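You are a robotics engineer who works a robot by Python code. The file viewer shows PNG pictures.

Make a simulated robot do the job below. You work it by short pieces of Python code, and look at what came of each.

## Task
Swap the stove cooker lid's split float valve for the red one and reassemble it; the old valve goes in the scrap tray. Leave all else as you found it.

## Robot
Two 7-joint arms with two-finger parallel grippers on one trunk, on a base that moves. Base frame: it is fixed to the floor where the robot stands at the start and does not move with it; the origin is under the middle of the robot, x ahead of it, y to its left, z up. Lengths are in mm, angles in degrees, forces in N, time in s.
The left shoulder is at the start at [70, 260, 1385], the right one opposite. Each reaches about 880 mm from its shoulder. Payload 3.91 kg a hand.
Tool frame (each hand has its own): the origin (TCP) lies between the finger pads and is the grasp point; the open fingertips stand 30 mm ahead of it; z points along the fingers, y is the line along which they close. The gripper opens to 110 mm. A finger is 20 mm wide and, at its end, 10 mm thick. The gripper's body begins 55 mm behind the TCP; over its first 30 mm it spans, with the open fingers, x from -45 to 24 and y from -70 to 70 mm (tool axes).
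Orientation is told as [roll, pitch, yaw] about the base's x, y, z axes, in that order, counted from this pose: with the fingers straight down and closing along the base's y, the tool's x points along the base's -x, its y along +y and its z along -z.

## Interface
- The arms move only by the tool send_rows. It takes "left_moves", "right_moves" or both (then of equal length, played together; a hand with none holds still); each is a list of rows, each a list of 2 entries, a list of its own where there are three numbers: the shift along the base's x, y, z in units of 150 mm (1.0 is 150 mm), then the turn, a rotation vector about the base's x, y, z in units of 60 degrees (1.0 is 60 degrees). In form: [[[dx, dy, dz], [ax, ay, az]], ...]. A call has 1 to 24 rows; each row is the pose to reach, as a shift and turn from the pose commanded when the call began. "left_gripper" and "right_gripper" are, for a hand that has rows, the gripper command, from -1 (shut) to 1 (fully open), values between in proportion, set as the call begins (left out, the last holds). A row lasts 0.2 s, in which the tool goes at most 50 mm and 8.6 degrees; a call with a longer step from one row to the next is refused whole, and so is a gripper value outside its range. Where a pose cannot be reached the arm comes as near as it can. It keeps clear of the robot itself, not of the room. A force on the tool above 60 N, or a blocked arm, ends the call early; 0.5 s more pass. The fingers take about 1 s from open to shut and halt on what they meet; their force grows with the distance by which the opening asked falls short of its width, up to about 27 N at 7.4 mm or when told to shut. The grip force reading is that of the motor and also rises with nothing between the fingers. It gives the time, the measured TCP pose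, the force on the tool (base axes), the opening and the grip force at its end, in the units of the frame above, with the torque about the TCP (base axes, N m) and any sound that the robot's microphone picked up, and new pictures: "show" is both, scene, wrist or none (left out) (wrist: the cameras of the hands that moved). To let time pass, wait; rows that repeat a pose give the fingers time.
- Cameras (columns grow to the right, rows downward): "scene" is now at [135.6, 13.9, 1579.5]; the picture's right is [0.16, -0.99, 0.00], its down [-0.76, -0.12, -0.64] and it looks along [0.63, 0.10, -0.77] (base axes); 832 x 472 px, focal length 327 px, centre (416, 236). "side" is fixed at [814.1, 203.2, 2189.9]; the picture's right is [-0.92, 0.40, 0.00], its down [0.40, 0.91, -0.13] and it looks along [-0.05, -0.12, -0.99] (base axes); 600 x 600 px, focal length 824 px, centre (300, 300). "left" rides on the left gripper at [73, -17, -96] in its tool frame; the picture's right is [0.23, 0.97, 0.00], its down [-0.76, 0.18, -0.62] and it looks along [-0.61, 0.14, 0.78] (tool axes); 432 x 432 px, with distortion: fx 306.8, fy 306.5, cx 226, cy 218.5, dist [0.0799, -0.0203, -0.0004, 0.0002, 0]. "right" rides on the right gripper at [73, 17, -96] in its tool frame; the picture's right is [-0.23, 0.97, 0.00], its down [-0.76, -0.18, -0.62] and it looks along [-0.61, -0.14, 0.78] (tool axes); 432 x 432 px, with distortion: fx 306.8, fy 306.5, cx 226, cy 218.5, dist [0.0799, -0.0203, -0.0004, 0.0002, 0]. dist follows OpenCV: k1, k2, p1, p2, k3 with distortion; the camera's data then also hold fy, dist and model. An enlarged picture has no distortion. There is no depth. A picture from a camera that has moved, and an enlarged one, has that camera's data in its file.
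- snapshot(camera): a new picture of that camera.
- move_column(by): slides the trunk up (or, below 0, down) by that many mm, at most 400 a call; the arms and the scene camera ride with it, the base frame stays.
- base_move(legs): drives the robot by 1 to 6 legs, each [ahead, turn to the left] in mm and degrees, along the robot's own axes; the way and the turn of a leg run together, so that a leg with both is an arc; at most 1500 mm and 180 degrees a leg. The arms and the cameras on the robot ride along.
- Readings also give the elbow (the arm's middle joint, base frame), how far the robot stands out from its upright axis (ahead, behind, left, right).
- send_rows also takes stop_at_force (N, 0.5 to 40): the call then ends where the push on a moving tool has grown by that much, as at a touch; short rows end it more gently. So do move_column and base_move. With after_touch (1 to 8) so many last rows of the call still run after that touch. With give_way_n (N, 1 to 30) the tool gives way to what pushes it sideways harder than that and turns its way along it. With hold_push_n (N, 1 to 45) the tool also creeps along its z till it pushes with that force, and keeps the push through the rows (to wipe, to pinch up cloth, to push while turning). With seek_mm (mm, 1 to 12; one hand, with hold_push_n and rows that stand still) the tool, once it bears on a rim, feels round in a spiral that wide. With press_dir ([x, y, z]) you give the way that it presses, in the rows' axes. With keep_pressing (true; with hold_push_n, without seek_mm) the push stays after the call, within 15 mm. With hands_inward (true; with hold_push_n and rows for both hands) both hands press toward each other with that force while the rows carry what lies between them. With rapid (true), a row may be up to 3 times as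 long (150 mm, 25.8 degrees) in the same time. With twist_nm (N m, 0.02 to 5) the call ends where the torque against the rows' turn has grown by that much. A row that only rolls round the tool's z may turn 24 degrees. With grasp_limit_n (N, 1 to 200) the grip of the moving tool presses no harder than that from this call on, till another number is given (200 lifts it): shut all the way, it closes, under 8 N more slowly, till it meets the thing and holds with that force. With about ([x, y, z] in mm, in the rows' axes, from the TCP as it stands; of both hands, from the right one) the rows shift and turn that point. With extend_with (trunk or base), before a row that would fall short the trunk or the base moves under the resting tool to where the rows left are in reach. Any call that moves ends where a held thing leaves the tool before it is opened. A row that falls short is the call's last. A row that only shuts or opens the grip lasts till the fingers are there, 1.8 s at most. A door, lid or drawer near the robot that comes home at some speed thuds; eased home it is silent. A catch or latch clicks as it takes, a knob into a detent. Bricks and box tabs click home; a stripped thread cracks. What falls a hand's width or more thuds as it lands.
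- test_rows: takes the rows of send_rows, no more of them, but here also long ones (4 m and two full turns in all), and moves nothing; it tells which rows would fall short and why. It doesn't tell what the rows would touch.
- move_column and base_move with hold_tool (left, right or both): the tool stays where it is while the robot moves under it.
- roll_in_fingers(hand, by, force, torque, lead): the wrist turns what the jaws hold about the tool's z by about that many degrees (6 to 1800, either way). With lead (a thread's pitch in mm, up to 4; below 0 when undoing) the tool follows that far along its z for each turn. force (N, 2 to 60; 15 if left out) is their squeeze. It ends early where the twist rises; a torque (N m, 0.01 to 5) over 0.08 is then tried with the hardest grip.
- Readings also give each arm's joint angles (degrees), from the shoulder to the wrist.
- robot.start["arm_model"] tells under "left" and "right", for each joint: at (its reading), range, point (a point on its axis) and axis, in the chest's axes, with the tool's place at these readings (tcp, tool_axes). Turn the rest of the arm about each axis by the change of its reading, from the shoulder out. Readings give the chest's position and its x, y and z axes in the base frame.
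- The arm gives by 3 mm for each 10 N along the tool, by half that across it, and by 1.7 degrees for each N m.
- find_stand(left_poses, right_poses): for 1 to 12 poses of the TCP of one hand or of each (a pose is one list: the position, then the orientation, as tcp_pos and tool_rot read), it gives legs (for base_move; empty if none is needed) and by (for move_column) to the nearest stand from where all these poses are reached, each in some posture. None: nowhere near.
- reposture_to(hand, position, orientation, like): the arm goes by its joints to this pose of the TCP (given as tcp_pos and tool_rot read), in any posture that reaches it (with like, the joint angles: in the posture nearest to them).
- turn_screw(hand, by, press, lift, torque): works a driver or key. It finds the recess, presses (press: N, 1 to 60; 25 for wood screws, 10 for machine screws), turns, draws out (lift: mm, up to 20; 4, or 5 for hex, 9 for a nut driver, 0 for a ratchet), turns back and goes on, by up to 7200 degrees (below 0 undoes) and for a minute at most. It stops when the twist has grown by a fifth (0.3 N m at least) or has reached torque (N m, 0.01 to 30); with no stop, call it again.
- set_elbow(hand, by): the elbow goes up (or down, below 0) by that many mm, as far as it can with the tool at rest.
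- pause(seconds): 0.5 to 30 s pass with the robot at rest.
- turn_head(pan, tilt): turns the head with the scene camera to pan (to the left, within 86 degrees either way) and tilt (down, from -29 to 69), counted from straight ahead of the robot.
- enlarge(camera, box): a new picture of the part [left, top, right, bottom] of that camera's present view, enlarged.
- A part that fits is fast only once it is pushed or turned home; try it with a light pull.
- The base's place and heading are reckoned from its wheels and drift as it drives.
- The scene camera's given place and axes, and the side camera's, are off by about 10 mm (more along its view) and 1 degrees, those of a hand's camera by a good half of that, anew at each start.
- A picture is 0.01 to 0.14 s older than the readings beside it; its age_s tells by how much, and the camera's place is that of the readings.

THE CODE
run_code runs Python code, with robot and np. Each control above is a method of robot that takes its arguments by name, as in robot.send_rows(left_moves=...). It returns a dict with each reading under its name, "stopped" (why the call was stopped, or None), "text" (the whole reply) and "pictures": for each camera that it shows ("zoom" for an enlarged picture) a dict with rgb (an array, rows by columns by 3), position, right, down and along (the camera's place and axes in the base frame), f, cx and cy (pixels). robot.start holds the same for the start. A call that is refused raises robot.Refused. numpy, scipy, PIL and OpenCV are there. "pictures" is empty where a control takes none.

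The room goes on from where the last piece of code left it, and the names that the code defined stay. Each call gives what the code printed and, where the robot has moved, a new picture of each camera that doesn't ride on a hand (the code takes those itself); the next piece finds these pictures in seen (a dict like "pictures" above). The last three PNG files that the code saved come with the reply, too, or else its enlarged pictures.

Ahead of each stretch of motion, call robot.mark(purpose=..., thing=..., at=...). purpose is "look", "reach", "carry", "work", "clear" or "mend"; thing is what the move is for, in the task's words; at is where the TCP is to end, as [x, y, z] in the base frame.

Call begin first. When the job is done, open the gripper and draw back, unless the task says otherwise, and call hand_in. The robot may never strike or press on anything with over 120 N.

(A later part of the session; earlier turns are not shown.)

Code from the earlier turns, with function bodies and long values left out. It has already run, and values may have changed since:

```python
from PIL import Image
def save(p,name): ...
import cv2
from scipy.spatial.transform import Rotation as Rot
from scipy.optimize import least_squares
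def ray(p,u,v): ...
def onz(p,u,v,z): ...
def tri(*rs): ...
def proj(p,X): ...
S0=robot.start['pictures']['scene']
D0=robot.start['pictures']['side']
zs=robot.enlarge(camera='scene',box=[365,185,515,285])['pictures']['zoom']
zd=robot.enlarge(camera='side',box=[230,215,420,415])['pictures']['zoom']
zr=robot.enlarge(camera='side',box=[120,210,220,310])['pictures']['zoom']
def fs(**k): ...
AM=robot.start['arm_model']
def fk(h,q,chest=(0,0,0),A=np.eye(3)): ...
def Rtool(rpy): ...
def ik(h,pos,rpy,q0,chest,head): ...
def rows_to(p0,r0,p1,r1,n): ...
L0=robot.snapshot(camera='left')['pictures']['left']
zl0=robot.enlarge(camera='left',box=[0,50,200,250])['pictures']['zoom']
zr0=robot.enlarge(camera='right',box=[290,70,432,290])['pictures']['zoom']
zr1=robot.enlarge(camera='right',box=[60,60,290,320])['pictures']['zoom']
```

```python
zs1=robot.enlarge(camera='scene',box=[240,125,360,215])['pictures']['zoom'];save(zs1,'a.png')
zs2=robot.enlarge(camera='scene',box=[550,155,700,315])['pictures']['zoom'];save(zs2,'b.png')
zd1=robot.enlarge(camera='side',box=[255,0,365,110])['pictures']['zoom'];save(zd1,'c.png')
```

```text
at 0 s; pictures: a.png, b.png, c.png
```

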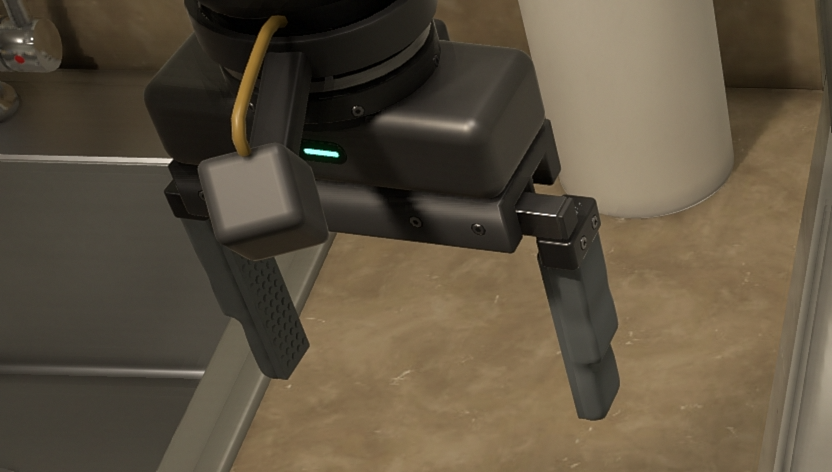

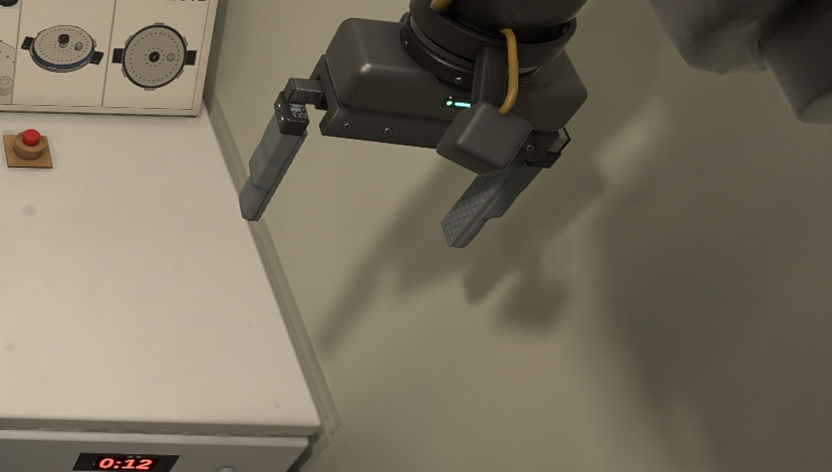

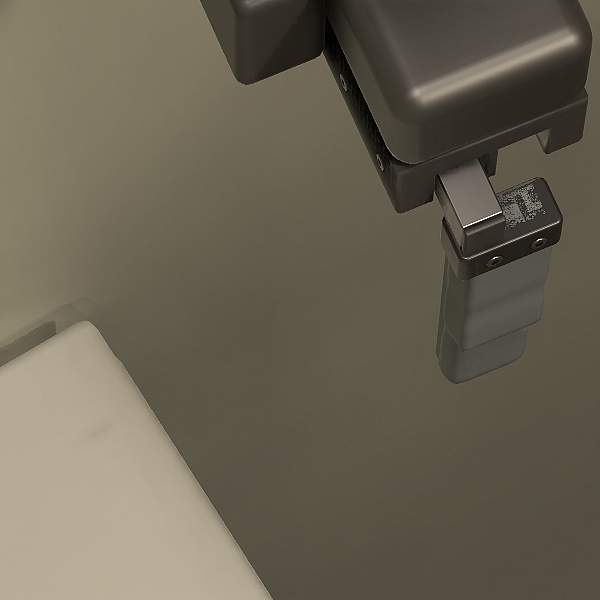

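```python
zl1=robot.enlarge(camera='left',box=[300,150,420,270])['pictures']['zoom'];save(zl1,'a.png')
def corr(p,e):
    C=np.array([p['right'],p['down'],p['along']],float).T
    q=dict(p);q['position']=np.array(p['position'],float)+C@e[:3]
    C2=C@Rot.from_rotvec(np.radians(e[3:6])).as_matrix()
    q['right'],q['down'],q['along']=C2.T
    return q
def tp(r,h,v): return np.array(r[h+'_tcp_pos'])+Rtool(r[h+'_tool_rot'])@np.array(v,float)
st=robot.start
CAMS=['scene','side','left','right'];SIG={'scene':(8,.8),'side':(8,.8),'left':(4,.45),'right':(4,.45)}
def ba(obs,extra=None,verbose=True):
    names=sorted({o[2] for o in obs if isinstance(o[2],str)})
    X0=[]
    for n in names:
        rs=[ray(o[1],*o[3]) for o in obs if isinstance(o[2],str) and o[2]==n]
        X0.append(tri(*rs)[0])
    def un(x): return {c:x[6*i:6*i+6] for i,c in enumerate(CAMS)},{n:x[24+3*i:27+3*i] for i,n in enumerate(names)}
    def f(x):
        E,P=un(x);r=[]
        for c,p,n,uv,s in obs:
            r+=list((proj(corr(p,E[c]),P[n] if isinstance(n,str) else n)-uv)/s)
        for c in CAMS: r+=list(E[c][:3]/SIG[c][0])+list(E[c][3:]/SIG[c][1])
        if extra: r+=list(extra(P))
        return np.array(r)
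    s=least_squares(f,np.r_[np.zeros(24),np.ravel(X0)],loss='soft_l1');E,P=un(s.x)
    if verbose:
        for c in CAMS:print(c,E[c])
        for n in names:print(n,P[n])
        print([ (o[0],o[2] if isinstance(o[2],str) else 'k',np.round(s.fun[2*i:2*i+2],1).tolist()) for i,o in enumerate(obs) if np.abs(s.fun[2*i:2*i+2]).max()>1.5])
    return E,P
obs0=[('scene',zs1,tp(st,'left',(9.5,55,30)),(287,379),3),('scene',zs1,tp(st,'left',(-9.5,55,30)),(310,346),3),('scene',zs1,tp(st,'left',(9.5,-55,30)),(578,417),4),
('scene',zs2,tp(st,'right',(9.5,-55,30)),(448,246),2),('scene',zs2,tp(st,'right',(-9.5,-55,30)),(441,224),2),('scene',zs2,tp(st,'right',(9.5,55,30)),(257,220),3),
('side',zd1,tp(st,'right',(0,63,30)),(490,370),6),
('left',zl0,tp(st,'left',(9.5,-55,30)),(233,203),2),('left',zl0,tp(st,'left',(-9.5,-55,30)),(235,283),3),
('left',L0,tp(st,'left',(9.5,55,30)),(344,192),1.5),('left',L0,tp(st,'left',(-9.5,55,30)),(329,221),1.5),
('right',zr0,tp(st,'right',(9.5,55,30)),(260,111),2),('right',zr0,tp(st,'right',(-9.5,55,30)),(258,190),2),
('right',zr1,tp(st,'right',(9.5,-55,30)),(99,207),2),('right',zr1,tp(st,'right',(-9.5,-55,30)),(129,259),2),
('scene',zs,'knob',(362,181),1.5),('side',zd,'knob',(296,282),1),('left',zl0,'knob',(23,262),1.5),
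('scene',zs,'cap',(457,204),1.5),('side',zd,'cap',(239,195),1),
('scene',zs,'red',(674,74),1.5),('side',zr,'red',(287,283),2),('right',zr0,'red',(258,340),1.5),
('scene',zs,'b1',(708,125),1.5),('side',zr,'b1',(332,181),2),('right',zr0,'b1',(218,312),1.5),
('scene',zs,'b2',(636,123),1.5),('side',zr,'b2',(419,326),2),('right',zr0,'b2',(274,297),1.5),
('scene',zs,'c1',(601,361),2),('side',zd,'c1',(250,27),2),('right',zr0,'c1',(309,55),2),
('scene',zs,'c2',(112,347),2),('side',zd,'c2',(524,464),2),('left',zl0,'c2',(304,123),2),
('scene',zs2,'t1',(318,420),2),('side',zd1,'t1',(87,321),5),('right',zr1,'t1',(181,78),2),
('scene',S0,'tray',(398,162),1.5),('side',D0,'tray',(160,490),1.5),
('scene',S0,'sh1',(424,191),1),('side',D0,'sh1',(204,395),1.5),('scene',S0,'sh2',(427,92),1),('side',D0,'sh2',(82,450),1.5),
]
E,P=ba(obs0)
Sc,Dc=corr(S0,E['scene']),corr(D0,E['side'])
zt=P['t1'][2]
print('wall',onz(corr(zs2,E['scene']),338,425,zt),onz(corr(zs2,E['scene']),217,110,zt),onz(corr(zr1,E['right']),165,80,zt))
print('skirting',[onz(Dc,u,v,80) for u,v in ((345,137),(560,12))])
print('counter corner',tri(ray(Sc,354,295),ray(Dc,497,341)),'back',tri(ray(Sc,378,142),ray(Dc,150,555)))
print('table left corner',tri(ray(Sc,362,292),ray(Dc,459,356)))
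print('sink corner',tri(ray(Sc,282,142),ray(Dc,400,598)),tri(ray(Sc,246,252),ray(Dc,543,545)))
```

```text
scene [-2.04  0.15 -1.88  0.66  0.16 -0.79]
side [-0.7  -5.16 -1.56  0.05 -0.01 -0.57]
left [-2.41 -2.94 -4.23  0.36 -0.46  0.33]
right [-1.61 -1.28  8.28  0.06 -0.19  0.7 ]
b1 [ 892.02 -135.83  853.58]
b2 [885.33 -88.8  853.88]
c1 [680.31 -74.11 858.2 ]
c2 [639.47 205.77 860.64]
cap [726.68  19.93 925.92]
knob [718.88  74.68 943.33]
red [ 912.41 -108.98  875.92]
sh1 [945.4  118.26 850.63]
sh2 [1090.37  137.77 1114.24]
t1 [ 623.51 -363.33  851.21]
tray [1064.16  229.43  865.27]
[]
wall [ 621.96 -378.61  851.21] [1018.38 -319.62  851.21] [ 621.09 -375.91  851.21]
skirting [array([ 419.31, -410.15,   80.  ]), array([-256.94, -502.27,   80.  ])]
counter corner (array([490.64, 219.54, 913.75]), [4.80058490525259, 4.800584905252666]) back (array([1105.46,  310.96,  910.23]), [0.19963714799160848, 0.19963714799160945])
table left corner (array([540.01, 220.49, 845.19]), [2.905787440890862, 2.905787440890948])
sink corner (array([ 789.14,  469.29, 1097.45]), [0.9443616233907843, 0.9443616233904971]) (array([559.54, 523.98, 918.84]), [5.804502329844383, 5.804502329844521])
at 0 s; pictures: a.png
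```

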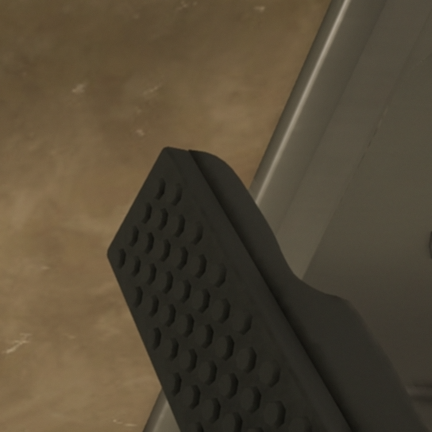

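```python
cur=dict(robot.start)
def upd(r):
    for k,v in r.items():
        if k not in('pictures','text'):cur[k]=v
    return r
def pose(h='left'): return np.array(cur[h+'_tcp_pos'],float),Rtool(cur[h+'_tool_rot'])
def mkrows(wps,h='left',step=40,astep=7.5,n=None,start=None,rnd=25):
    # wps: list of (pos,rpy or matrix); rounded corners, eased ends
    p0,T0=start if start is not None else pose(h)
    K=[np.zeros(6)]
    for p,r in wps:
        T=Rtool(r) if np.ndim(r)==1 else r
        K.append(np.r_[np.array(p,float)-p0,np.degrees(Rot.from_matrix(T@T0.T).as_rotvec())])
    D=[K[0]]
    for i in range(1,len(K)-1):
        a,b,c=K[i-1],K[i],K[i+1]
        u=b+(a-b)*min(.5,rnd/max(np.linalg.norm((a-b)[:3]),1e-6));v=b+(c-b)*min(.5,rnd/max(np.linalg.norm((c-b)[:3]),1e-6))
        D+=[(1-t)**2*u+2*t*(1-t)*b+t*t*v for t in np.linspace(0,1,9)]
    D.append(K[-1]);D=np.array(D);d=np.diff(D,axis=0)
    s=np.r_[0,np.cumsum(np.maximum(np.linalg.norm(d[:,:3],axis=1)/step,np.linalg.norm(d[:,3:],axis=1)/astep)+1e-9)]
    if n is None:n=int(np.ceil(s[-1]+1.2))
    w=np.ones(n)
    if n>=3:w[0]=.55;w[-1]=.35
    if n>=5:w[-2]=.8
    t=np.cumsum(w)/w.sum()*s[-1]
    X=np.array([np.interp(t,s,D[:,j]) for j in range(6)]).T
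    return [[(x[:3]/150).tolist(),(x[3:]/60).tolist()] for x in X]
def grip(w): return float(np.clip(w/55-1,-1,1))
def rep(r,h='left'):
    print('stopped:',r['stopped'],'| t',r.get('t'),'| pos',r[h+'_tcp_pos'],'rot',r[h+'_tool_rot'],'F',r[h+'_wrist_force'],'T',r[h+'_wrist_torque'],'w',r[h+'_gripper_width'],'gf',r[h+'_grip_force'],'q',r[h+'_joint angles'])
    ex=[l for l in r['text'].split('\n') if not l.startswith(('left_','right_','t:','trunk','robot x','stands','chest','head'))]
    if ex:print('  ',ex)
lr=mkrows([((471,44,1175),(0,0,-85.5))],n=14)
for dz in (60,90):
    rr=mkrows([((580,-257,1169+dz),(0,0,0))],h='right',n=14)
    print(robot.test_rows(left_moves=lr,right_moves=rr)['text'])
ch=(251,8,1235)
q=np.array([95,-5,-125,50,-55,20,120.])
for tl in (20,25,28,30):
    T=Rtool((0,-tl,-33));p=np.array([912.4,-109,868])-T[:,2]*24
    q1,e,el=ik('left',p,(0,-tl,-33),q,ch,2.8);print(tl,p,q1.round(),round(e,1))
for n,p,r in (('knob',(719,75,957),(0,0,-83)),('sock',(712,140,915),(0,-27,-83)),('sock',(705,138,915),(0,-27,-55)),('kpark',(850,190,882),(0,0,-45)),('cpark',(880,80,882),(0,0,-45)),('plate',(690,385,945),(0,0,-83)),('plate',(690,385,945),(0,0,-45)),('tray',(1040,228,885),(0,-35,0))):
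    q1,e,el=ik('left',np.array(p),r,np.array(AM['left']['at']),ch,2.8);print(n,q1.round(),round(e,1),el.round())
```

```text
every row is in reach
every row is in reach
20 [ 905.52 -104.53  890.55] [  84.  -23. -109.   32.  -56.    3.  114.] 11.5
25 [ 903.89 -103.48  889.75] [  88.  -22. -122.   41.  -45.    7.  128.] 0.0
28 [ 902.95 -102.86  889.19] [  88.  -19. -121.   47.  -43.    1.  129.] 0.0
30 [ 902.34 -102.46  888.78] [  88.  -18. -120.   51.  -41.   -2.  130.] 0.0
knob [  99.    6. -106.  102.  -73.    6.   99.] 0.0 [ 683.  299. 1287.]
sock [  86.   34. -103.  114.  -50.   -5.   80.] 0.0 [ 626.  476. 1208.]
sock [  84.   33. -101.  123.  -55.  -24.  113.] 0.0 [ 629.  469. 1197.]
kpark [  93.   11. -118.   70.  -65.   12.  103.] 0.0 [ 683.  333. 1238.]
cpark [  93.  -10. -130.   48.  -59.   28.  107.] 0.0 [ 681.  200. 1232.]
plate [ 101.   52. -112.  115.  -75.    0.   67.] 0.0 [ 549.  562. 1272.]
plate [ 100.   52. -110.  115.  -76.    0.  104.] 0.0 [ 548.  563. 1267.]
tray [  85.    7. -119.   40.  -38.   -4.  129.] 0.0 [ 683.  308. 1185.]
at 0 s; pictures: scene, side
```

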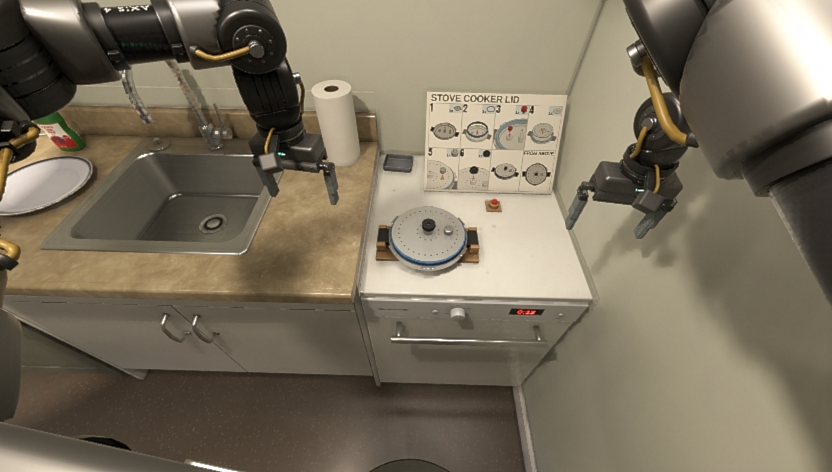

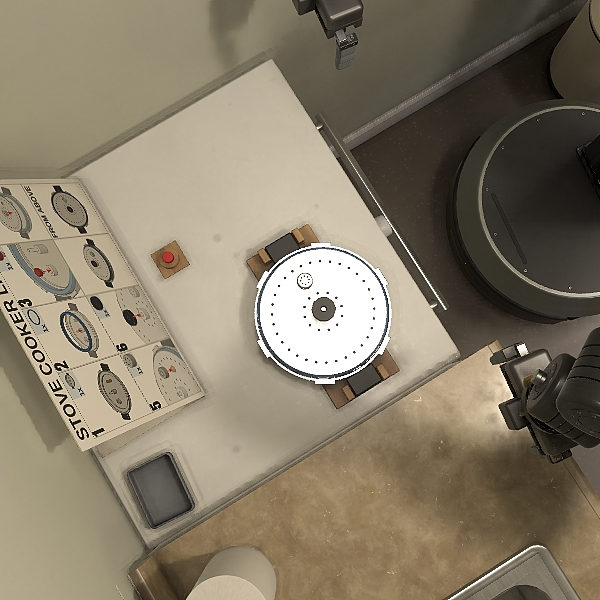

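```python
robot.mark(purpose='reach',thing='lid knob',at=[719,75,1175])
lr=mkrows([((471,44,1175),(0,0,-85.5))],n=14)
rr=mkrows([((580,-257,1169+80),(0,0,0))],h='right',n=14)
r=upd(robot.send_rows(left_moves=lr,right_moves=rr,left_gripper=grip(62),right_gripper=-0.9));rep(r);rep(r,'right')
print(r['right_elbow'],r['stands out'],r['chest position'])
if r['stopped'] is None and r['stands out'][3]<345:
    r=upd(robot.base_move(legs=[[251,2.5]]));print(r['text'])
    s=robot.snapshot(camera='left');L1=s['pictures']['left'];st1=dict(cur);save(L1,'a.png')
```

```text
stopped: stopped in row 4 (right hand): the arm was blocked (arm near the robot's body); the commanded pose is now the measured one | t 1.2 | pos [547.6, 271.5, 1173.6] rot [0.0, 0.0, -10.1] F [-0.2, 0.2, -0.7] T [-0.02, -0.02, -0.03] w 61.6 gf 0.1 q [108.4, 33.3, -110.3, 97.2, -78.3, 13.9, 142.3]
   ["left joints allow a turn about the tool's z of: [320.0, -30.0]", "right joints allow a turn about the tool's z of: [330.0, 0.0]", 'stops so far: 1', "stopped in row 4 (right hand): the arm was blocked (arm near the robot's body); the commanded pose is now the measured one"]
stopped: stopped in row 4 (right hand): the arm was blocked (arm near the robot's body); the commanded pose is now the measured one | t 1.2 | pos [579.5, -255.1, 1177.9] rot [-0.2, 0.1, 0.1] F [0.7, 0.0, 0.0] T [-0.02, -0.02, 0.03] w 6.2 gf 0.1 q [119.8, -23.0, 136.3, 91.9, 55.5, 26.2, -155.7]
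   ["left joints allow a turn about the tool's z of: [320.0, -30.0]", "right joints allow a turn about the tool's z of: [330.0, 0.0]", 'stops so far: 1', "stopped in row 4 (right hand): the arm was blocked (arm near the robot's body); the commanded pose is now the measured one"]
[387.6, -131.4, 1543.7] [630.0, 284.0, 524.0, 332.0] [1.7, 1.8, 1386.4]
at 1 s; pictures: scene, side
```

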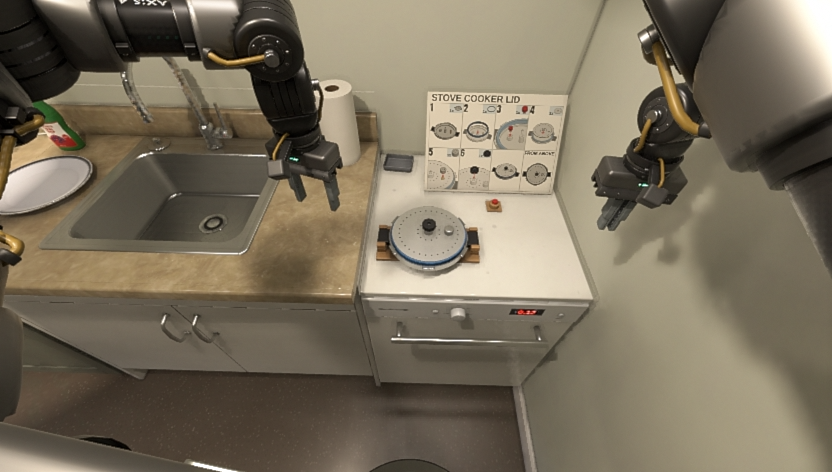

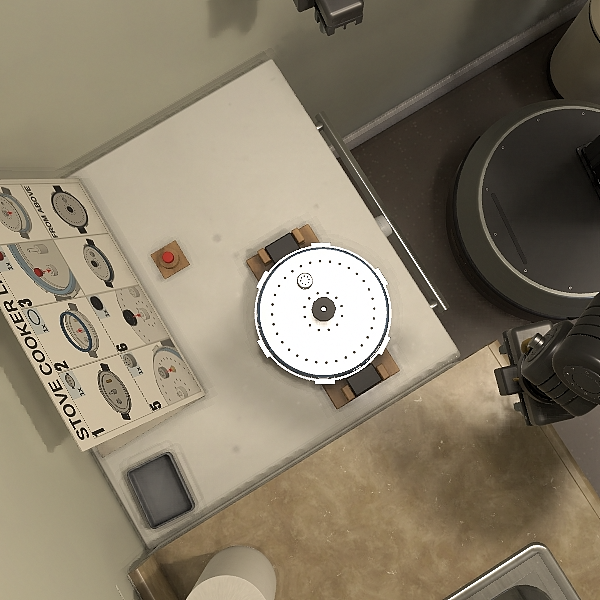

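```python
robot.mark(purpose='reach',thing='lid knob',at=[719,75,1175])
lr=mkrows([((471,44,1175),(0,0,-85.5))])
r=upd(robot.send_rows(left_moves=lr));rep(r)
if r['stopped'] is None:
    r=upd(robot.base_move(legs=[[251,2.5]]));print(r['text'])
    s=robot.snapshot(camera='left');L1=s['pictures']['left'];st1=dict(cur);save(L1,'a.png')
```

```text
stopped: None | t 4.2 | pos [470.0, 42.1, 1177.2] rot [-0.1, -0.1, -85.6] F [-0.2, 0.1, 0.3] T [-0.01, -0.01, -0.03] w 61.6 gf 0.0 q [113.2, 4.9, -111.3, 104.7, -65.7, 17.7, 103.6]
   ["left joints allow a turn about the tool's z of: [290.0, -70.0]", 'stops so far: 1']
t: 6.8
left_tcp_pos: [718.9, 66.9, 1179.2]
left_tool_rot: [0.0, 0.0, -83.1]
left_wrist_force: [0.3, -0.3, -0.8]
left_wrist_torque: [0.03, 0.01, 0.01]
left_gripper_width: 61.6
left_grip_force: 0.1
left_joint angles: [113.2, 5.0, -111.3, 104.8, -65.7, 17.7, 103.7]
left_elbow: [661.7, 286.1, 1522.5]
right_tcp_pos: [839.7, -225.8, 1179.2]
right_tool_rot: [-0.1, -0.1, 2.5]
right_wrist_force: [0.3, 0.7, -0.6]
right_wrist_torque: [0.0, 0.03, -0.02]
right_gripper_width: 6.2
right_grip_force: 0.0
right_joint angles: [119.9, -23.0, 136.2, 91.9, 55.6, 26.3, -155.7]
right_elbow: [647.1, -108.9, 1539.8]
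trunk travel left (down, up): [-893.0, 47.0]
robot x, y, heading: [253.3, 7.5, 2.4]
stands out: [628.0, 284.0, 334.0, 335.0]
chest position: [250.3, 6.3, 1383.1]
chest axes: [[0.9991, 0.0428, 0.0008], [-0.0428, 0.9991, -0.0001], [-0.0008, 0.0001, 1.0]]
head pan, tilt: [9.2, 50.3]
stops so far: 1
at 7 s; pictures: scene, side, a.png
```

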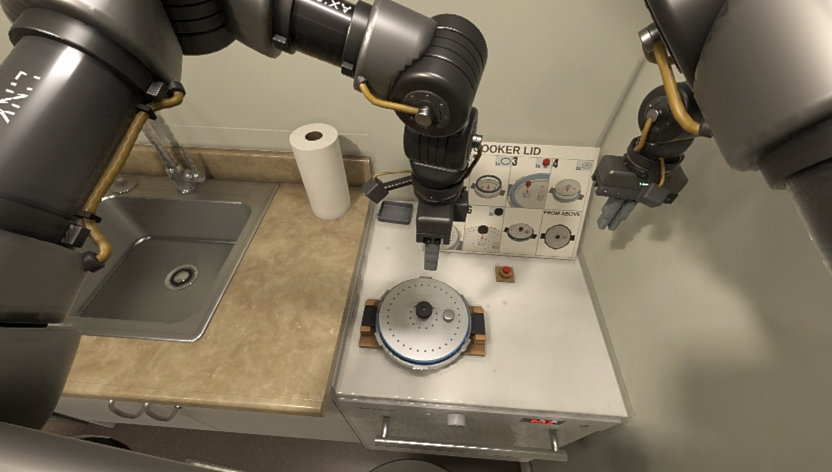

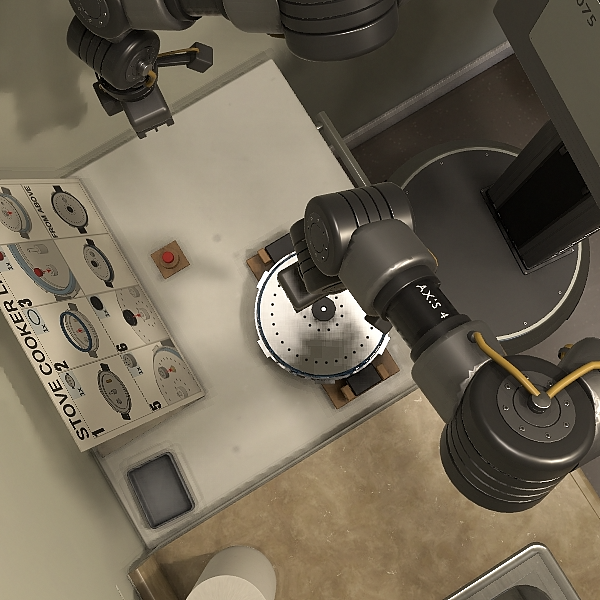

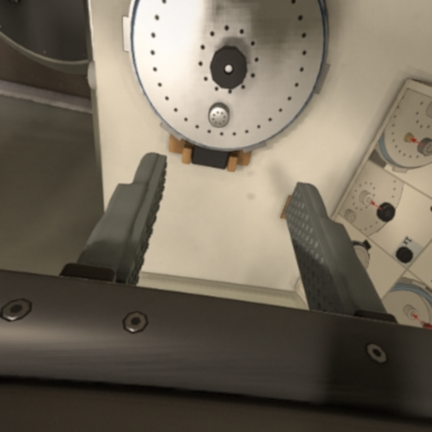

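```python
S1=seen['scene'];print(seen['side']['position'],seen['side']['right'])
zs3=robot.enlarge(camera='scene',box=[350,250,530,380])['pictures']['zoom'];save(zs3,'a.png')
zl2=robot.enlarge(camera='left',box=[120,0,340,220])['pictures']['zoom']
robot.mark(purpose='reach',thing='lid knob',at=[719,67,1029])
r=upd(robot.move_column(by=-150));rep(r);print(r['right_tcp_pos'],r['chest position'])
st2=dict(cur)
L2=robot.snapshot(camera='left')['pictures']['left']
zl3=robot.enlarge(camera='left',box=[110,20,350,260])['pictures']['zoom']
def big(p,name,k=2): Image.fromarray(p['rgb']).resize((p['rgb'].shape[1]*k,p['rgb'].shape[0]*k),Image.BICUBIC).save(name)
big(zl2,'b.png');big(zl3,'c.png')
```

```text
[ 814.1  203.2 2189.9] [-0.92  0.4   0.  ]
stopped: None | t 9.3 | pos [719.6, 68.8, 1029.0] rot [0.0, 0.0, -83.1] F [0.1, -0.4, -0.1] T [0.01, 0.02, -0.01] w 61.6 gf 0.0 q [113.4, 4.9, -111.4, 104.8, -65.5, 17.8, 103.7]
   ['stops so far: 1']
[839.9, -225.8, 1029.5] [250.6, 7.0, 1233.1]
at 9 s; pictures: scene, side, a.png, b.png, c.png
```

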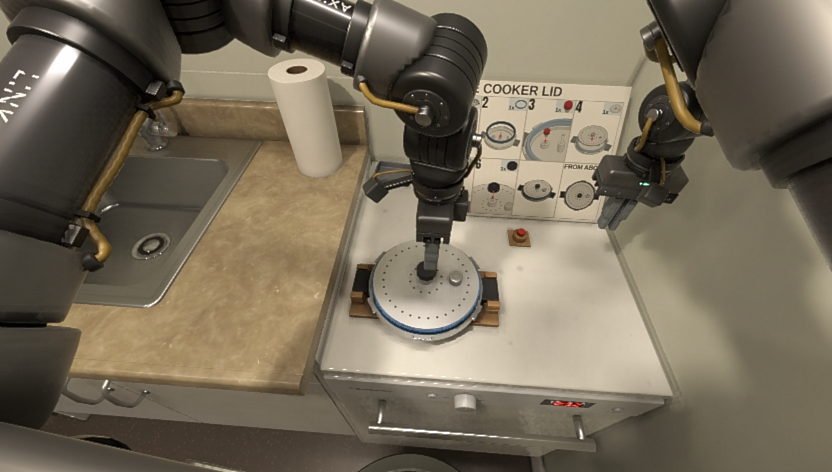

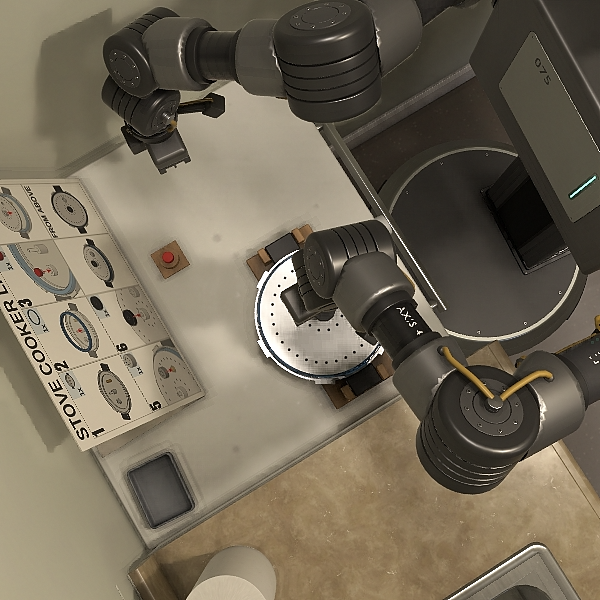

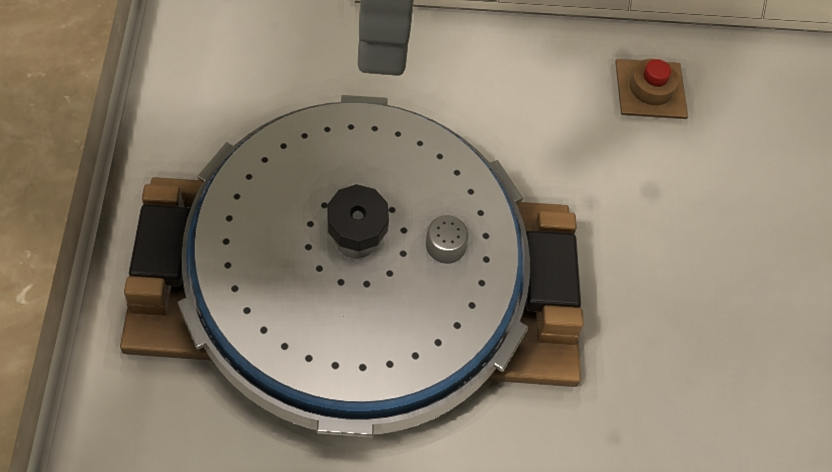

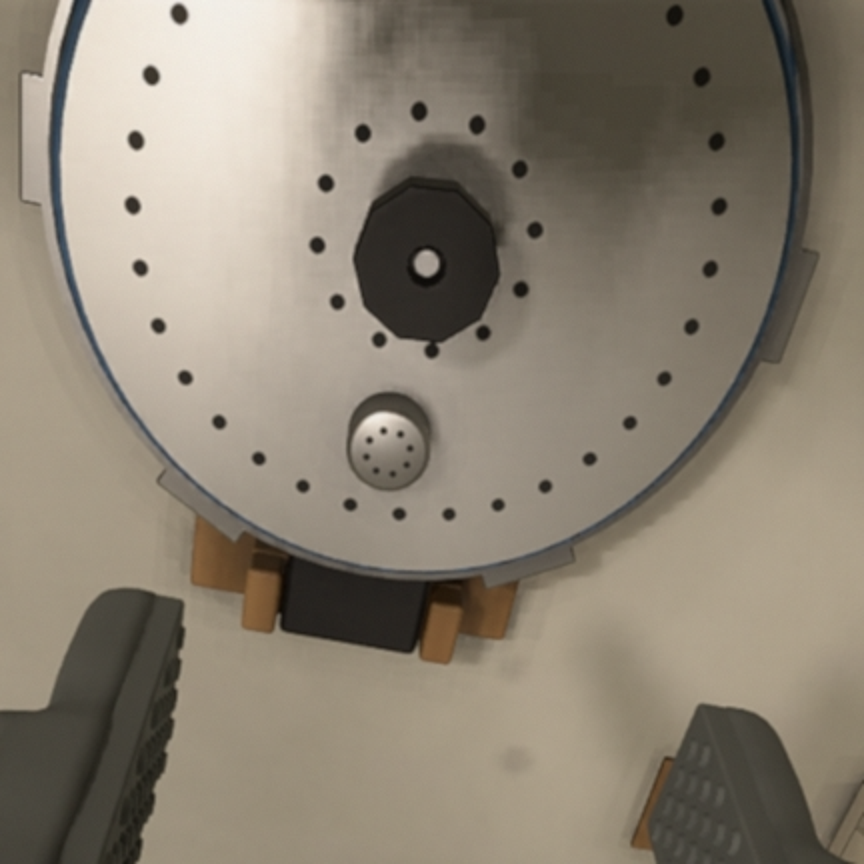

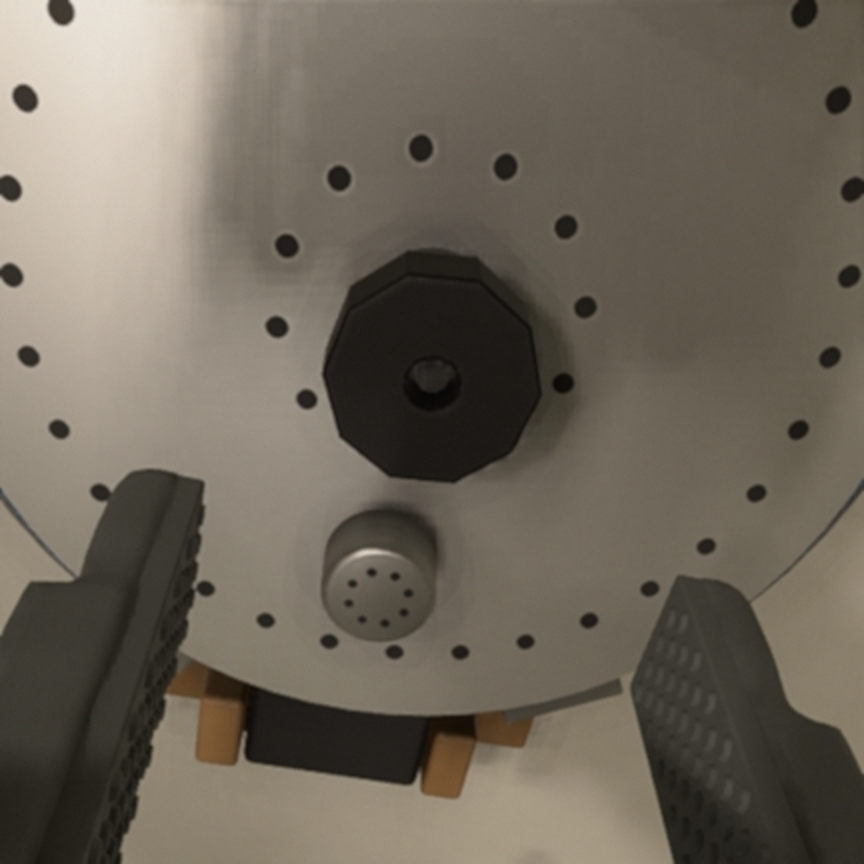

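```python
S2=seen['scene']
zs4=robot.enlarge(camera='scene',box=[340,215,540,355])['pictures']['zoom'];save(zs4,'a.png')
for p,s in ((L0,st),(L1,st1),(L2,st2)):
    T=Rtool(s['left_tool_rot']);print(T.T@(np.array(p['position'])-s['left_tcp_pos']),T.T@np.array(p['along']),p['position'])
from scipy import ndimage as ndi
def blobs(p,k=15,th=0.72,amin=4,amax=400):
    g=cv2.cvtColor(p['rgb'],cv2.COLOR_RGB2GRAY).astype(np.float32)
    bg=cv2.morphologyEx(cv2.GaussianBlur(g,(0,0),.8),cv2.MORPH_CLOSE,cv2.getStructuringElement(cv2.MORPH_ELLIPSE,(k,k)))
    q=g/np.maximum(bg,1);lab,n=ndi.label((q<th)&(bg>55));out=[]
    for i,sl in enumerate(ndi.find_objects(lab)):
        m=lab[sl]==i+1;a=m.sum();h,w=m.shape
        if amin<=a<=amax and max(h,w)<=2.1*min(h,w) and a>0.55*h*w and sl[0].start>0 and sl[1].start>0 and sl[0].stop<g.shape[0] and sl[1].stop<g.shape[1]:
            wt=(1-q[sl])*m;cy,cx=ndi.center_of_mass(wt);out.append((cx+sl[1].start,cy+sl[0].start))
    return np.array(out)
for nm,c,p,k in (('zs','scene',zs,15),('zd','side',zd,15),('zl0','left',zl0,15),('zs3','scene',zs3,15),('zs4','scene',zs4,15),('zl2','left',zl2,17),('zl3','left',zl3,23),('L2','left',L2,17)):
    b=blobs(p,k);X=np.array([onz(corr(p,E[c]),*u,907) for u in b])[:,:2]-[719,74]
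    rr_=np.linalg.norm(X,axis=1);an=np.degrees(np.arctan2(X[:,1],X[:,0]))
    o=(rr_>72)&(rr_<90);i=(rr_>25)&(rr_<36)
    def cf(X):
        s=np.linalg.lstsq(np.c_[2*X,np.ones(len(X))],(X**2).sum(1),rcond=None)[0];return s[:2]+[719,74],np.sqrt(s[2]+s[0]**2+s[1]**2).round(2)
    print(nm,o.sum(),cf(X[o]),i.sum(),cf(X[i]));
    if nm=='zd':print(np.sort(an[o]).round(),np.sort(an[i]).round())
```

```text
[ 73.57 -15.53 -94.8 ] [-0.61  0.14  0.78] [ 484.2  286.  1269.8]
[ 74.39 -16.28 -94.5 ] [-0.61  0.14  0.78] [ 693.8  138.8 1273.7]
[ 72.36 -16.12 -94.4 ] [-0.61  0.14  0.78] [ 694.9  138.7 1123.4]
zs 32 (array([720.93,  74.79]), np.float64(80.25)) 10 (array([721.05,  74.73]), np.float64(30.19))
zd 32 (array([718.6,  74.3]), np.float64(80.26)) 12 (array([718.6 ,  74.27]), np.float64(30.12))
[-178. -166. -155. -144. -133. -121. -110.  -99.  -88.  -76.  -65.  -54.  -42.  -31.  -20.   -8.    3.   14.   25.   37.   48.   59.   70.   82.   93.  104.
  115.  127.  138.  149.  160.  171.] [-158. -128.  -97.  -67.  -37.   -6.   24.   54.   84.  114.  143.  173.]
zl0 10 (array([723.41,  75.5 ]), np.float64(81.02)) 7 (array([720.71,  72.67]), np.float64(29.39))
zs3 32 (array([719.96,  75.1 ]), np.float64(80.24)) 10 (array([719.95,  75.1 ]), np.float64(30.11))
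zs4 30 (array([720.35,  74.89]), np.float64(80.27)) 9 (array([720.34,  74.88]), np.float64(30.13))
zl2 24 (array([716.17,  72.36]), np.float64(80.16)) 12 (array([716.24,  72.42]), np.float64(30.07))
zl3 20 (array([717.08,  73.92]), np.float64(79.88)) 11 (array([718.15,  71.48]), np.float64(30.75))
L2 26 (array([717.08,  74.04]), np.float64(79.57)) 9 (array([717.19,  72.84]), np.float64(29.98))
at 9 s; pictures: a.png
```

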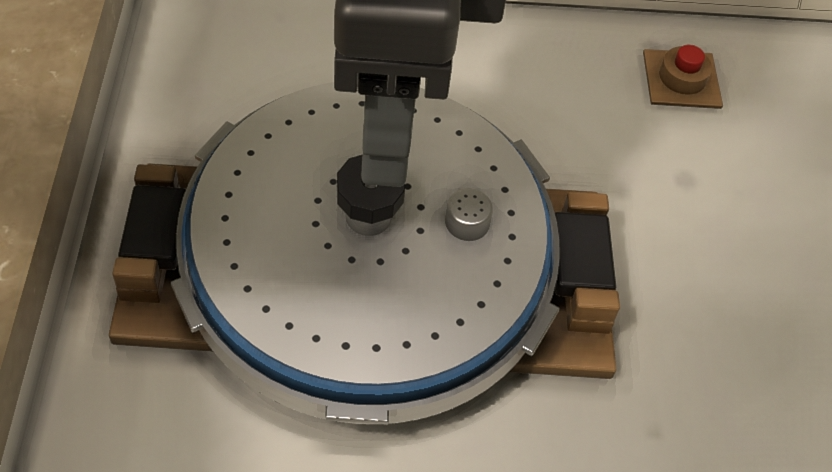

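```python
MOUNT=np.array([73.,-17,-96])
def handpose(p):
    # tool pose implied by left camera data
    C=np.array([p['right'],p['down'],p['along']],float).T
    T=C@CT.T
    return np.array(p['position'])-T@MT,T
CT=Rot.from_matrix(np.array([Rtool(s['left_tool_rot']).T@np.array([p['right'],p['down'],p['along']]).T for p,s in ((L0,st),(L1,st1),(L2,st2))])).mean().as_matrix()
MT=np.array([73.4,-16.2,-94.8])
def hp(p,v):
    o,T=handpose(p);return o+T@np.array(v,float)
def ringobs(c,p,k,pre=False,E_=None,cen=(719,74),z=907):
    b=blobs(p,k)+.5;X=np.array([onz(corr(p,(E_ or E)[c]),*u,z) for u in b])[:,:2]-cen
    rr_=np.linalg.norm(X,axis=1);an=np.degrees(np.arctan2(X[:,1],X[:,0]))
    o=(rr_>74)&(rr_<87);i=(rr_>26)&(rr_<34.5)
    return dict(c=c,p=p,pre=pre,uv=np.r_[b[o],b[i]],ring=np.r_[np.zeros(o.sum()),np.ones(i.sum())].astype(int),idx=np.r_[np.round((an[o]-3)/11.25),np.round((an[i]-23.6)/30)])
RO=[ringobs('scene',zs,15,True),ringobs('side',zd,15,True),ringobs('left',zl0,15,True),ringobs('scene',zs3,15),ringobs('scene',zs4,15),ringobs('left',zl2,17),ringobs('left',zl3,23),ringobs('left',L2,17)]
OB=[(c,p,n,uv,s,True) for c,p,n,uv,s in obs0]
OB+=[('left',zl3,hp(zl3,(9.5,-30.8,30)),(102,241.5),1.2,False),('left',zl3,hp(zl3,(9.5,30.8,30)),(339,288.5),1.2,False),('left',zl3,hp(zl3,(-9.5,30.8,30)),(315.5,344.5),1.5,False),
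('left',zl1,hp(zl1,(9.5,55,30)),(165,147),2,True),('left',zl1,hp(zl1,(-9.5,55,30)),(107,253),3,True),
('left',zl3,'knob',(216.5,191.5),.7,False),('left',zl2,'knob',(213.5,133),.7,False),('scene',zs3,'knob',(358,212),1,False),
('left',zl3,'cap',(189.3,299.2),.5,False),('left',zl2,'cap',(194,226.3),.5,False),('scene',zs3,'cap',(448.5,232.5),1,False),('scene',zs4,'cap',(470.5,205.5),1,False),
('scene',zs3,'red',(657.5,70),1,False),('scene',zs4,'red',(691,55.5),1,False),
('scene',zs3,'b1',(688,116.5),1.5,False),('scene',zs3,'b2',(621,113),1.5,False),('scene',zs4,'b1',(723,105.5),1.5,False),('scene',zs4,'b2',(651,102),1.5,False),
('scene',zs3,'c1',(580,381),2,False),('scene',zs3,'c2',(121,348),2,False),('scene',zs4,'c1',(615,371),2,False),('scene',zs4,'c2',(110,337),2,False),
('scene',zs3,hp(L1,(0,-38,30)),(382,73),4,False),('scene',zs4,hp(L2,(0,-38,30)),(384,185),4,False)]
def drift(p,d):
    q=dict(p);R=Rot.from_euler('z',d[2],degrees=True).as_matrix();c=np.array([719,74,0.])
    q['position']=R@(np.array(p['position'])-c)+c+[d[0],d[1],0]
    for k in('right','down','along'):q[k]=R@np.array(p[k])
    return q
def ba2(OB,RO,P0,extra=None):
    names=sorted({o[2] for o in OB if isinstance(o[2],str)})
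    keys=sorted({tuple(np.round(o[1]['position'],1)) for o in OB}|{tuple(np.round(o['p']['position'],1)) for o in RO});ki={k:i for i,k in enumerate(keys)}
    X0=[P0[n] if n in P0 else tri(*[ray(corr(o[1],E[o[0]]),*o[3]) for o in OB if isinstance(o[2],str) and o[2]==n])[0] for n in names];N=len(names)
    def un(x): return {c:x[6*i:6*i+6] for i,c in enumerate(CAMS)},x[24:27],x[27:34],{n:x[34+3*i:37+3*i] for i,n in enumerate(names)},x[34+3*N:].reshape(-1,6)
    def f(x):
        E,d,g,P,J=un(x);r=[]
        def cam(c,p,pre,known=False):
            q=corr(p,E[c])
            if known and c in('left','right'):return q
            q=corr(q,J[ki[tuple(np.round(p['position'],1))]])
            return drift(q,d) if pre and not known else q
        for c,p,n,uv,s,pre in OB:
            kn=not isinstance(n,str);r.append((proj(cam(c,p,pre,kn),n if kn else P[n])-uv)/s)
        for o in RO:
            a=np.radians(np.where(o['ring']==0,g[5]+11.25*o['idx'],g[6]+30*o['idx']));R=np.where(o['ring']==0,g[3],g[4])
            X=np.c_[g[0]+R*np.cos(a),g[1]+R*np.sin(a),np.full(len(a),g[2])]
            r.append(((proj(cam(o['c'],o['p'],o['pre']),X)-o['uv'])/.6).ravel())
        for c in CAMS: r+=[E[c][:3]/SIG[c][0],E[c][3:]/SIG[c][1]]
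        r+=[d/[5,5,.4],(J/[.5,.5,.5,.07,.07,.07]).ravel(),(P['knob'][:2]-g[:2])/.4]
        if extra:r.append(np.array(extra(P,g)))
        return np.concatenate(r)
    x0=np.r_[np.concatenate([E[c] for c in CAMS]),0,0,0,719,74,907,80,30,3,23.6,np.ravel(X0),np.zeros(6*len(keys))]
    s=least_squares(f,x0,loss='soft_l1',x_scale='jac',max_nfev=40);E_,d,g,P_,J=un(s.x)
    for c in CAMS:print(c,E_[c])
    print('drift',d,'ring',g,'rms',np.sqrt(np.mean(s.fun**2)),'Jmax',np.abs(J).max(0))
    sd=np.sqrt(np.diag(np.linalg.inv(s.jac.T@s.jac)));print('sd ring',sd[27:34])
    for n in names:print(n,P_[n],end='; ')
    print('\n',[(i,o[0],o[2] if isinstance(o[2],str) else 'k',np.round(s.fun[2*i:2*i+2],1).tolist()) for i,o in enumerate(OB) if np.abs(s.fun[2*i:2*i+2]).max()>1.5])
    return E_,d,g,P_
E,DR,G,P=ba2(OB,RO,P)
print(handpose(L2)[0])
```

```text
scene [-3.12 -0.11 -2.57  0.59  0.27 -0.77]
side [-0.32 -3.5   0.67  0.14 -0.05 -0.48]
left [-2.47 -2.17 -5.1   0.53 -0.31  0.55]
right [-1.24 -1.21  8.34  0.1  -0.32  0.69]
drift [-0.74 -0.19 -0.07] ring [718.25  73.95 908.31  80.05  30.03   2.49  23.1 ] rms 1.3501752262464561 Jmax [0.39 0.11 0.61 0.02 0.04 0.02]
sd ring [0.54 0.54 0.96 0.17 0.07 0.11 0.13]
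b1 [ 890.95 -137.08  853.14]; b2 [884.37 -90.01 852.75]; c1 [679.78 -74.52 857.91]; c2 [639.29 205.34 858.79]; cap [726.04  19.42 924.8 ]; knob [718.28  74.08 941.83]; red [ 911.36 -110.31  874.98]; sh1 [944.87 116.91 850.04]; sh2 [1089.5   136.37 1114.08]; t1 [ 622.01 -364.09  850.47]; tray [1063.74  227.52  864.76]; 
 [(31, 'right', 'c1', [1.5, 0.3]), (34, 'left', 'c2', [-1.6, 1.0]), (44, 'left', 'k', [2.8, 0.3]), (67, 'scene', 'k', [-0.2, -1.5])]
[ 719.77   67.76 1028.61]
at 9 s; pictures: none, as the robot has not moved
```

```python
c3=corr(zl3,E['left'])
V=np.array([onz(c3,u/2,v/2,941.8) for u,v in [(412,271),(480,279),(530,323),(541,389),(514,449),(457,482),(391,476),(340,436),(323,373),(353,307)]])
c=V.mean(0);print(c,np.linalg.norm(V-c,axis=1),np.degrees(np.arctan2(*(V-c)[:,1::-1].T))%36)
def zalong(cam,xy,uv,z0=920):
    return least_squares(lambda z:proj(cam,[xy[0],xy[1],z[0]])-uv,[z0]).x[0]
print('knob bottom',zalong(c3,V[0],(409/2,251/2)),zalong(c3,V[1],(476/2,258/2)))
c4=corr(zs4,E['scene'])
im=Image.fromarray(zs4['rgb']).crop((300,130,520,270)).resize((1100,700),Image.BICUBIC);im.save('a.png')
print(proj(c4,[[718.3-19,74-2,z] for z in (941.8,928,926)])*5-[1500,650],proj(c4,[[718.3-13,74-1.5,z] for z in (928,908.3)])*5-[1500,650])
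```

```text
[718.32  74.1  941.8 ] [18.72 18.56 18.64 18.35 18.85 19.2  19.08 19.14 18.89 18.38] [12.86 14.51 15.95 15.47 14.71 14.48 14.07 14.37 14.76 12.04]
knob bottom 930.936782248727 930.4425987506288
[[340.39 409.27]
 [335.84 480.33]
 [335.2  490.41]] [[341.9  432.92]
 [335.57 530.62]]
at 9 s; pictures: a.png
```

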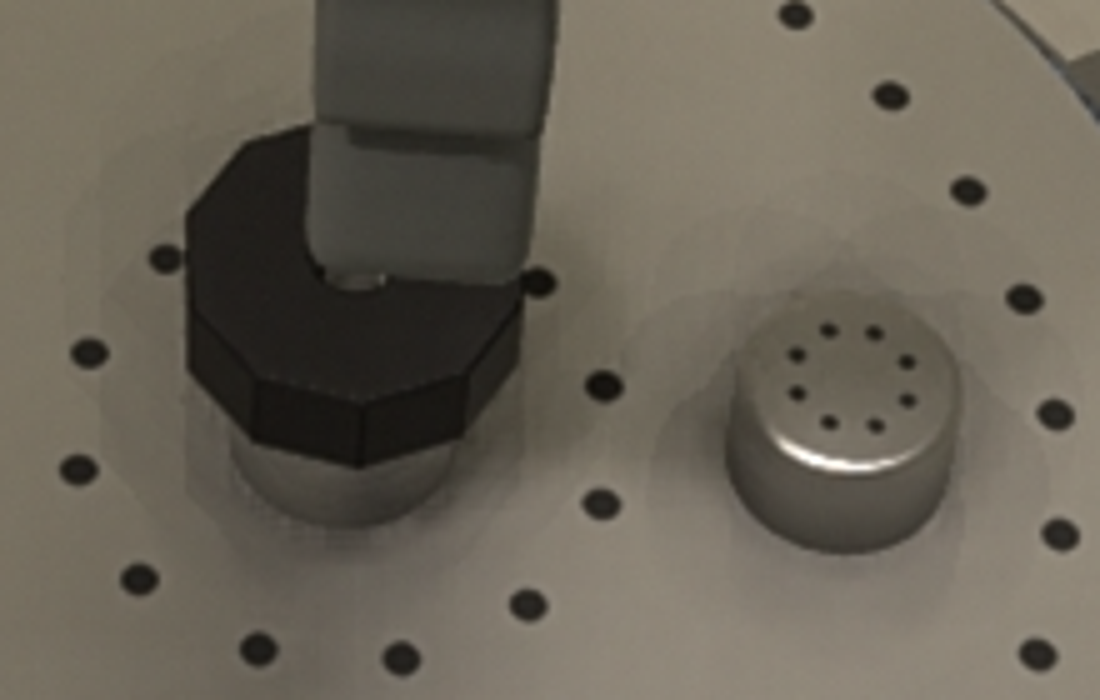

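```python
def look(box=None,name=None,k=2):
    p=robot.snapshot(camera='left')['pictures']['left']
    if box is not None:p=robot.enlarge(camera='left',box=box)['pictures']['zoom']
    if name:big(p,name,k)
    return p
CMD=[handpose(L2)[0].copy(),Rtool((0,0,-83.1))]
def go(wps,w=None,test=False,n=None,step=40,astep=7.5,rnd=25,hold=0,quiet=False,**kw):
    rows=mkrows(wps,start=tuple(CMD),n=n,step=step,astep=astep,rnd=rnd);rows+=[rows[-1]]*hold
    if test:
        print(len(rows),robot.test_rows(left_moves=rows)['text']);return
    if w is not None:kw['left_gripper']=grip(w)
    r=upd(robot.send_rows(left_moves=rows,**kw))
    if r['stopped'] is None and not any(k in kw for k in('hold_push_n','give_way_n')):
        p,T=wps[-1];CMD[0]=np.array(p,float);CMD[1]=Rtool(T) if np.ndim(T)==1 else T
    else: CMD[0],CMD[1]=pose()
    if not quiet:rep(r)
    return r
AX=np.array([718.3,74.05])
robot.mark(purpose='reach',thing='lid knob',at=[718.3,74,959.5])
r=go([((718.3,74.05,985),(0,0,-122)),((718.3,74.05,959.5),(0,0,-129.7))],w=48,rnd=12)
zk1=look([130,90,330,290],'a.png');print(handpose(zk1)[0])
zs5=robot.enlarge(camera='scene',box=[385,235,485,305])['pictures']['zoom'];save(zs5,'b.png')
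print(proj(corr(zk1,E['left']),[718.3,74.05,941.8])*2)
```

```text
stopped: None | t 11.3 | pos [717.3, 73.6, 957.6] rot [-0.3, 0.2, -129.7] F [1.0, 0.4, 0.6] T [0.02, 0.02, 0.0] w 47.5 gf 0.1 q [108.7, 2.8, -119.9, 104.6, -57.9, 11.5, 57.8]
   ["left joints allow a turn about the tool's z of: [240.0, -120.0]", 'stops so far: 1']
[716.96  75.17 959.31]
[452.47 482.19]
at 11 s; pictures: scene, side, a.png, b.png
```

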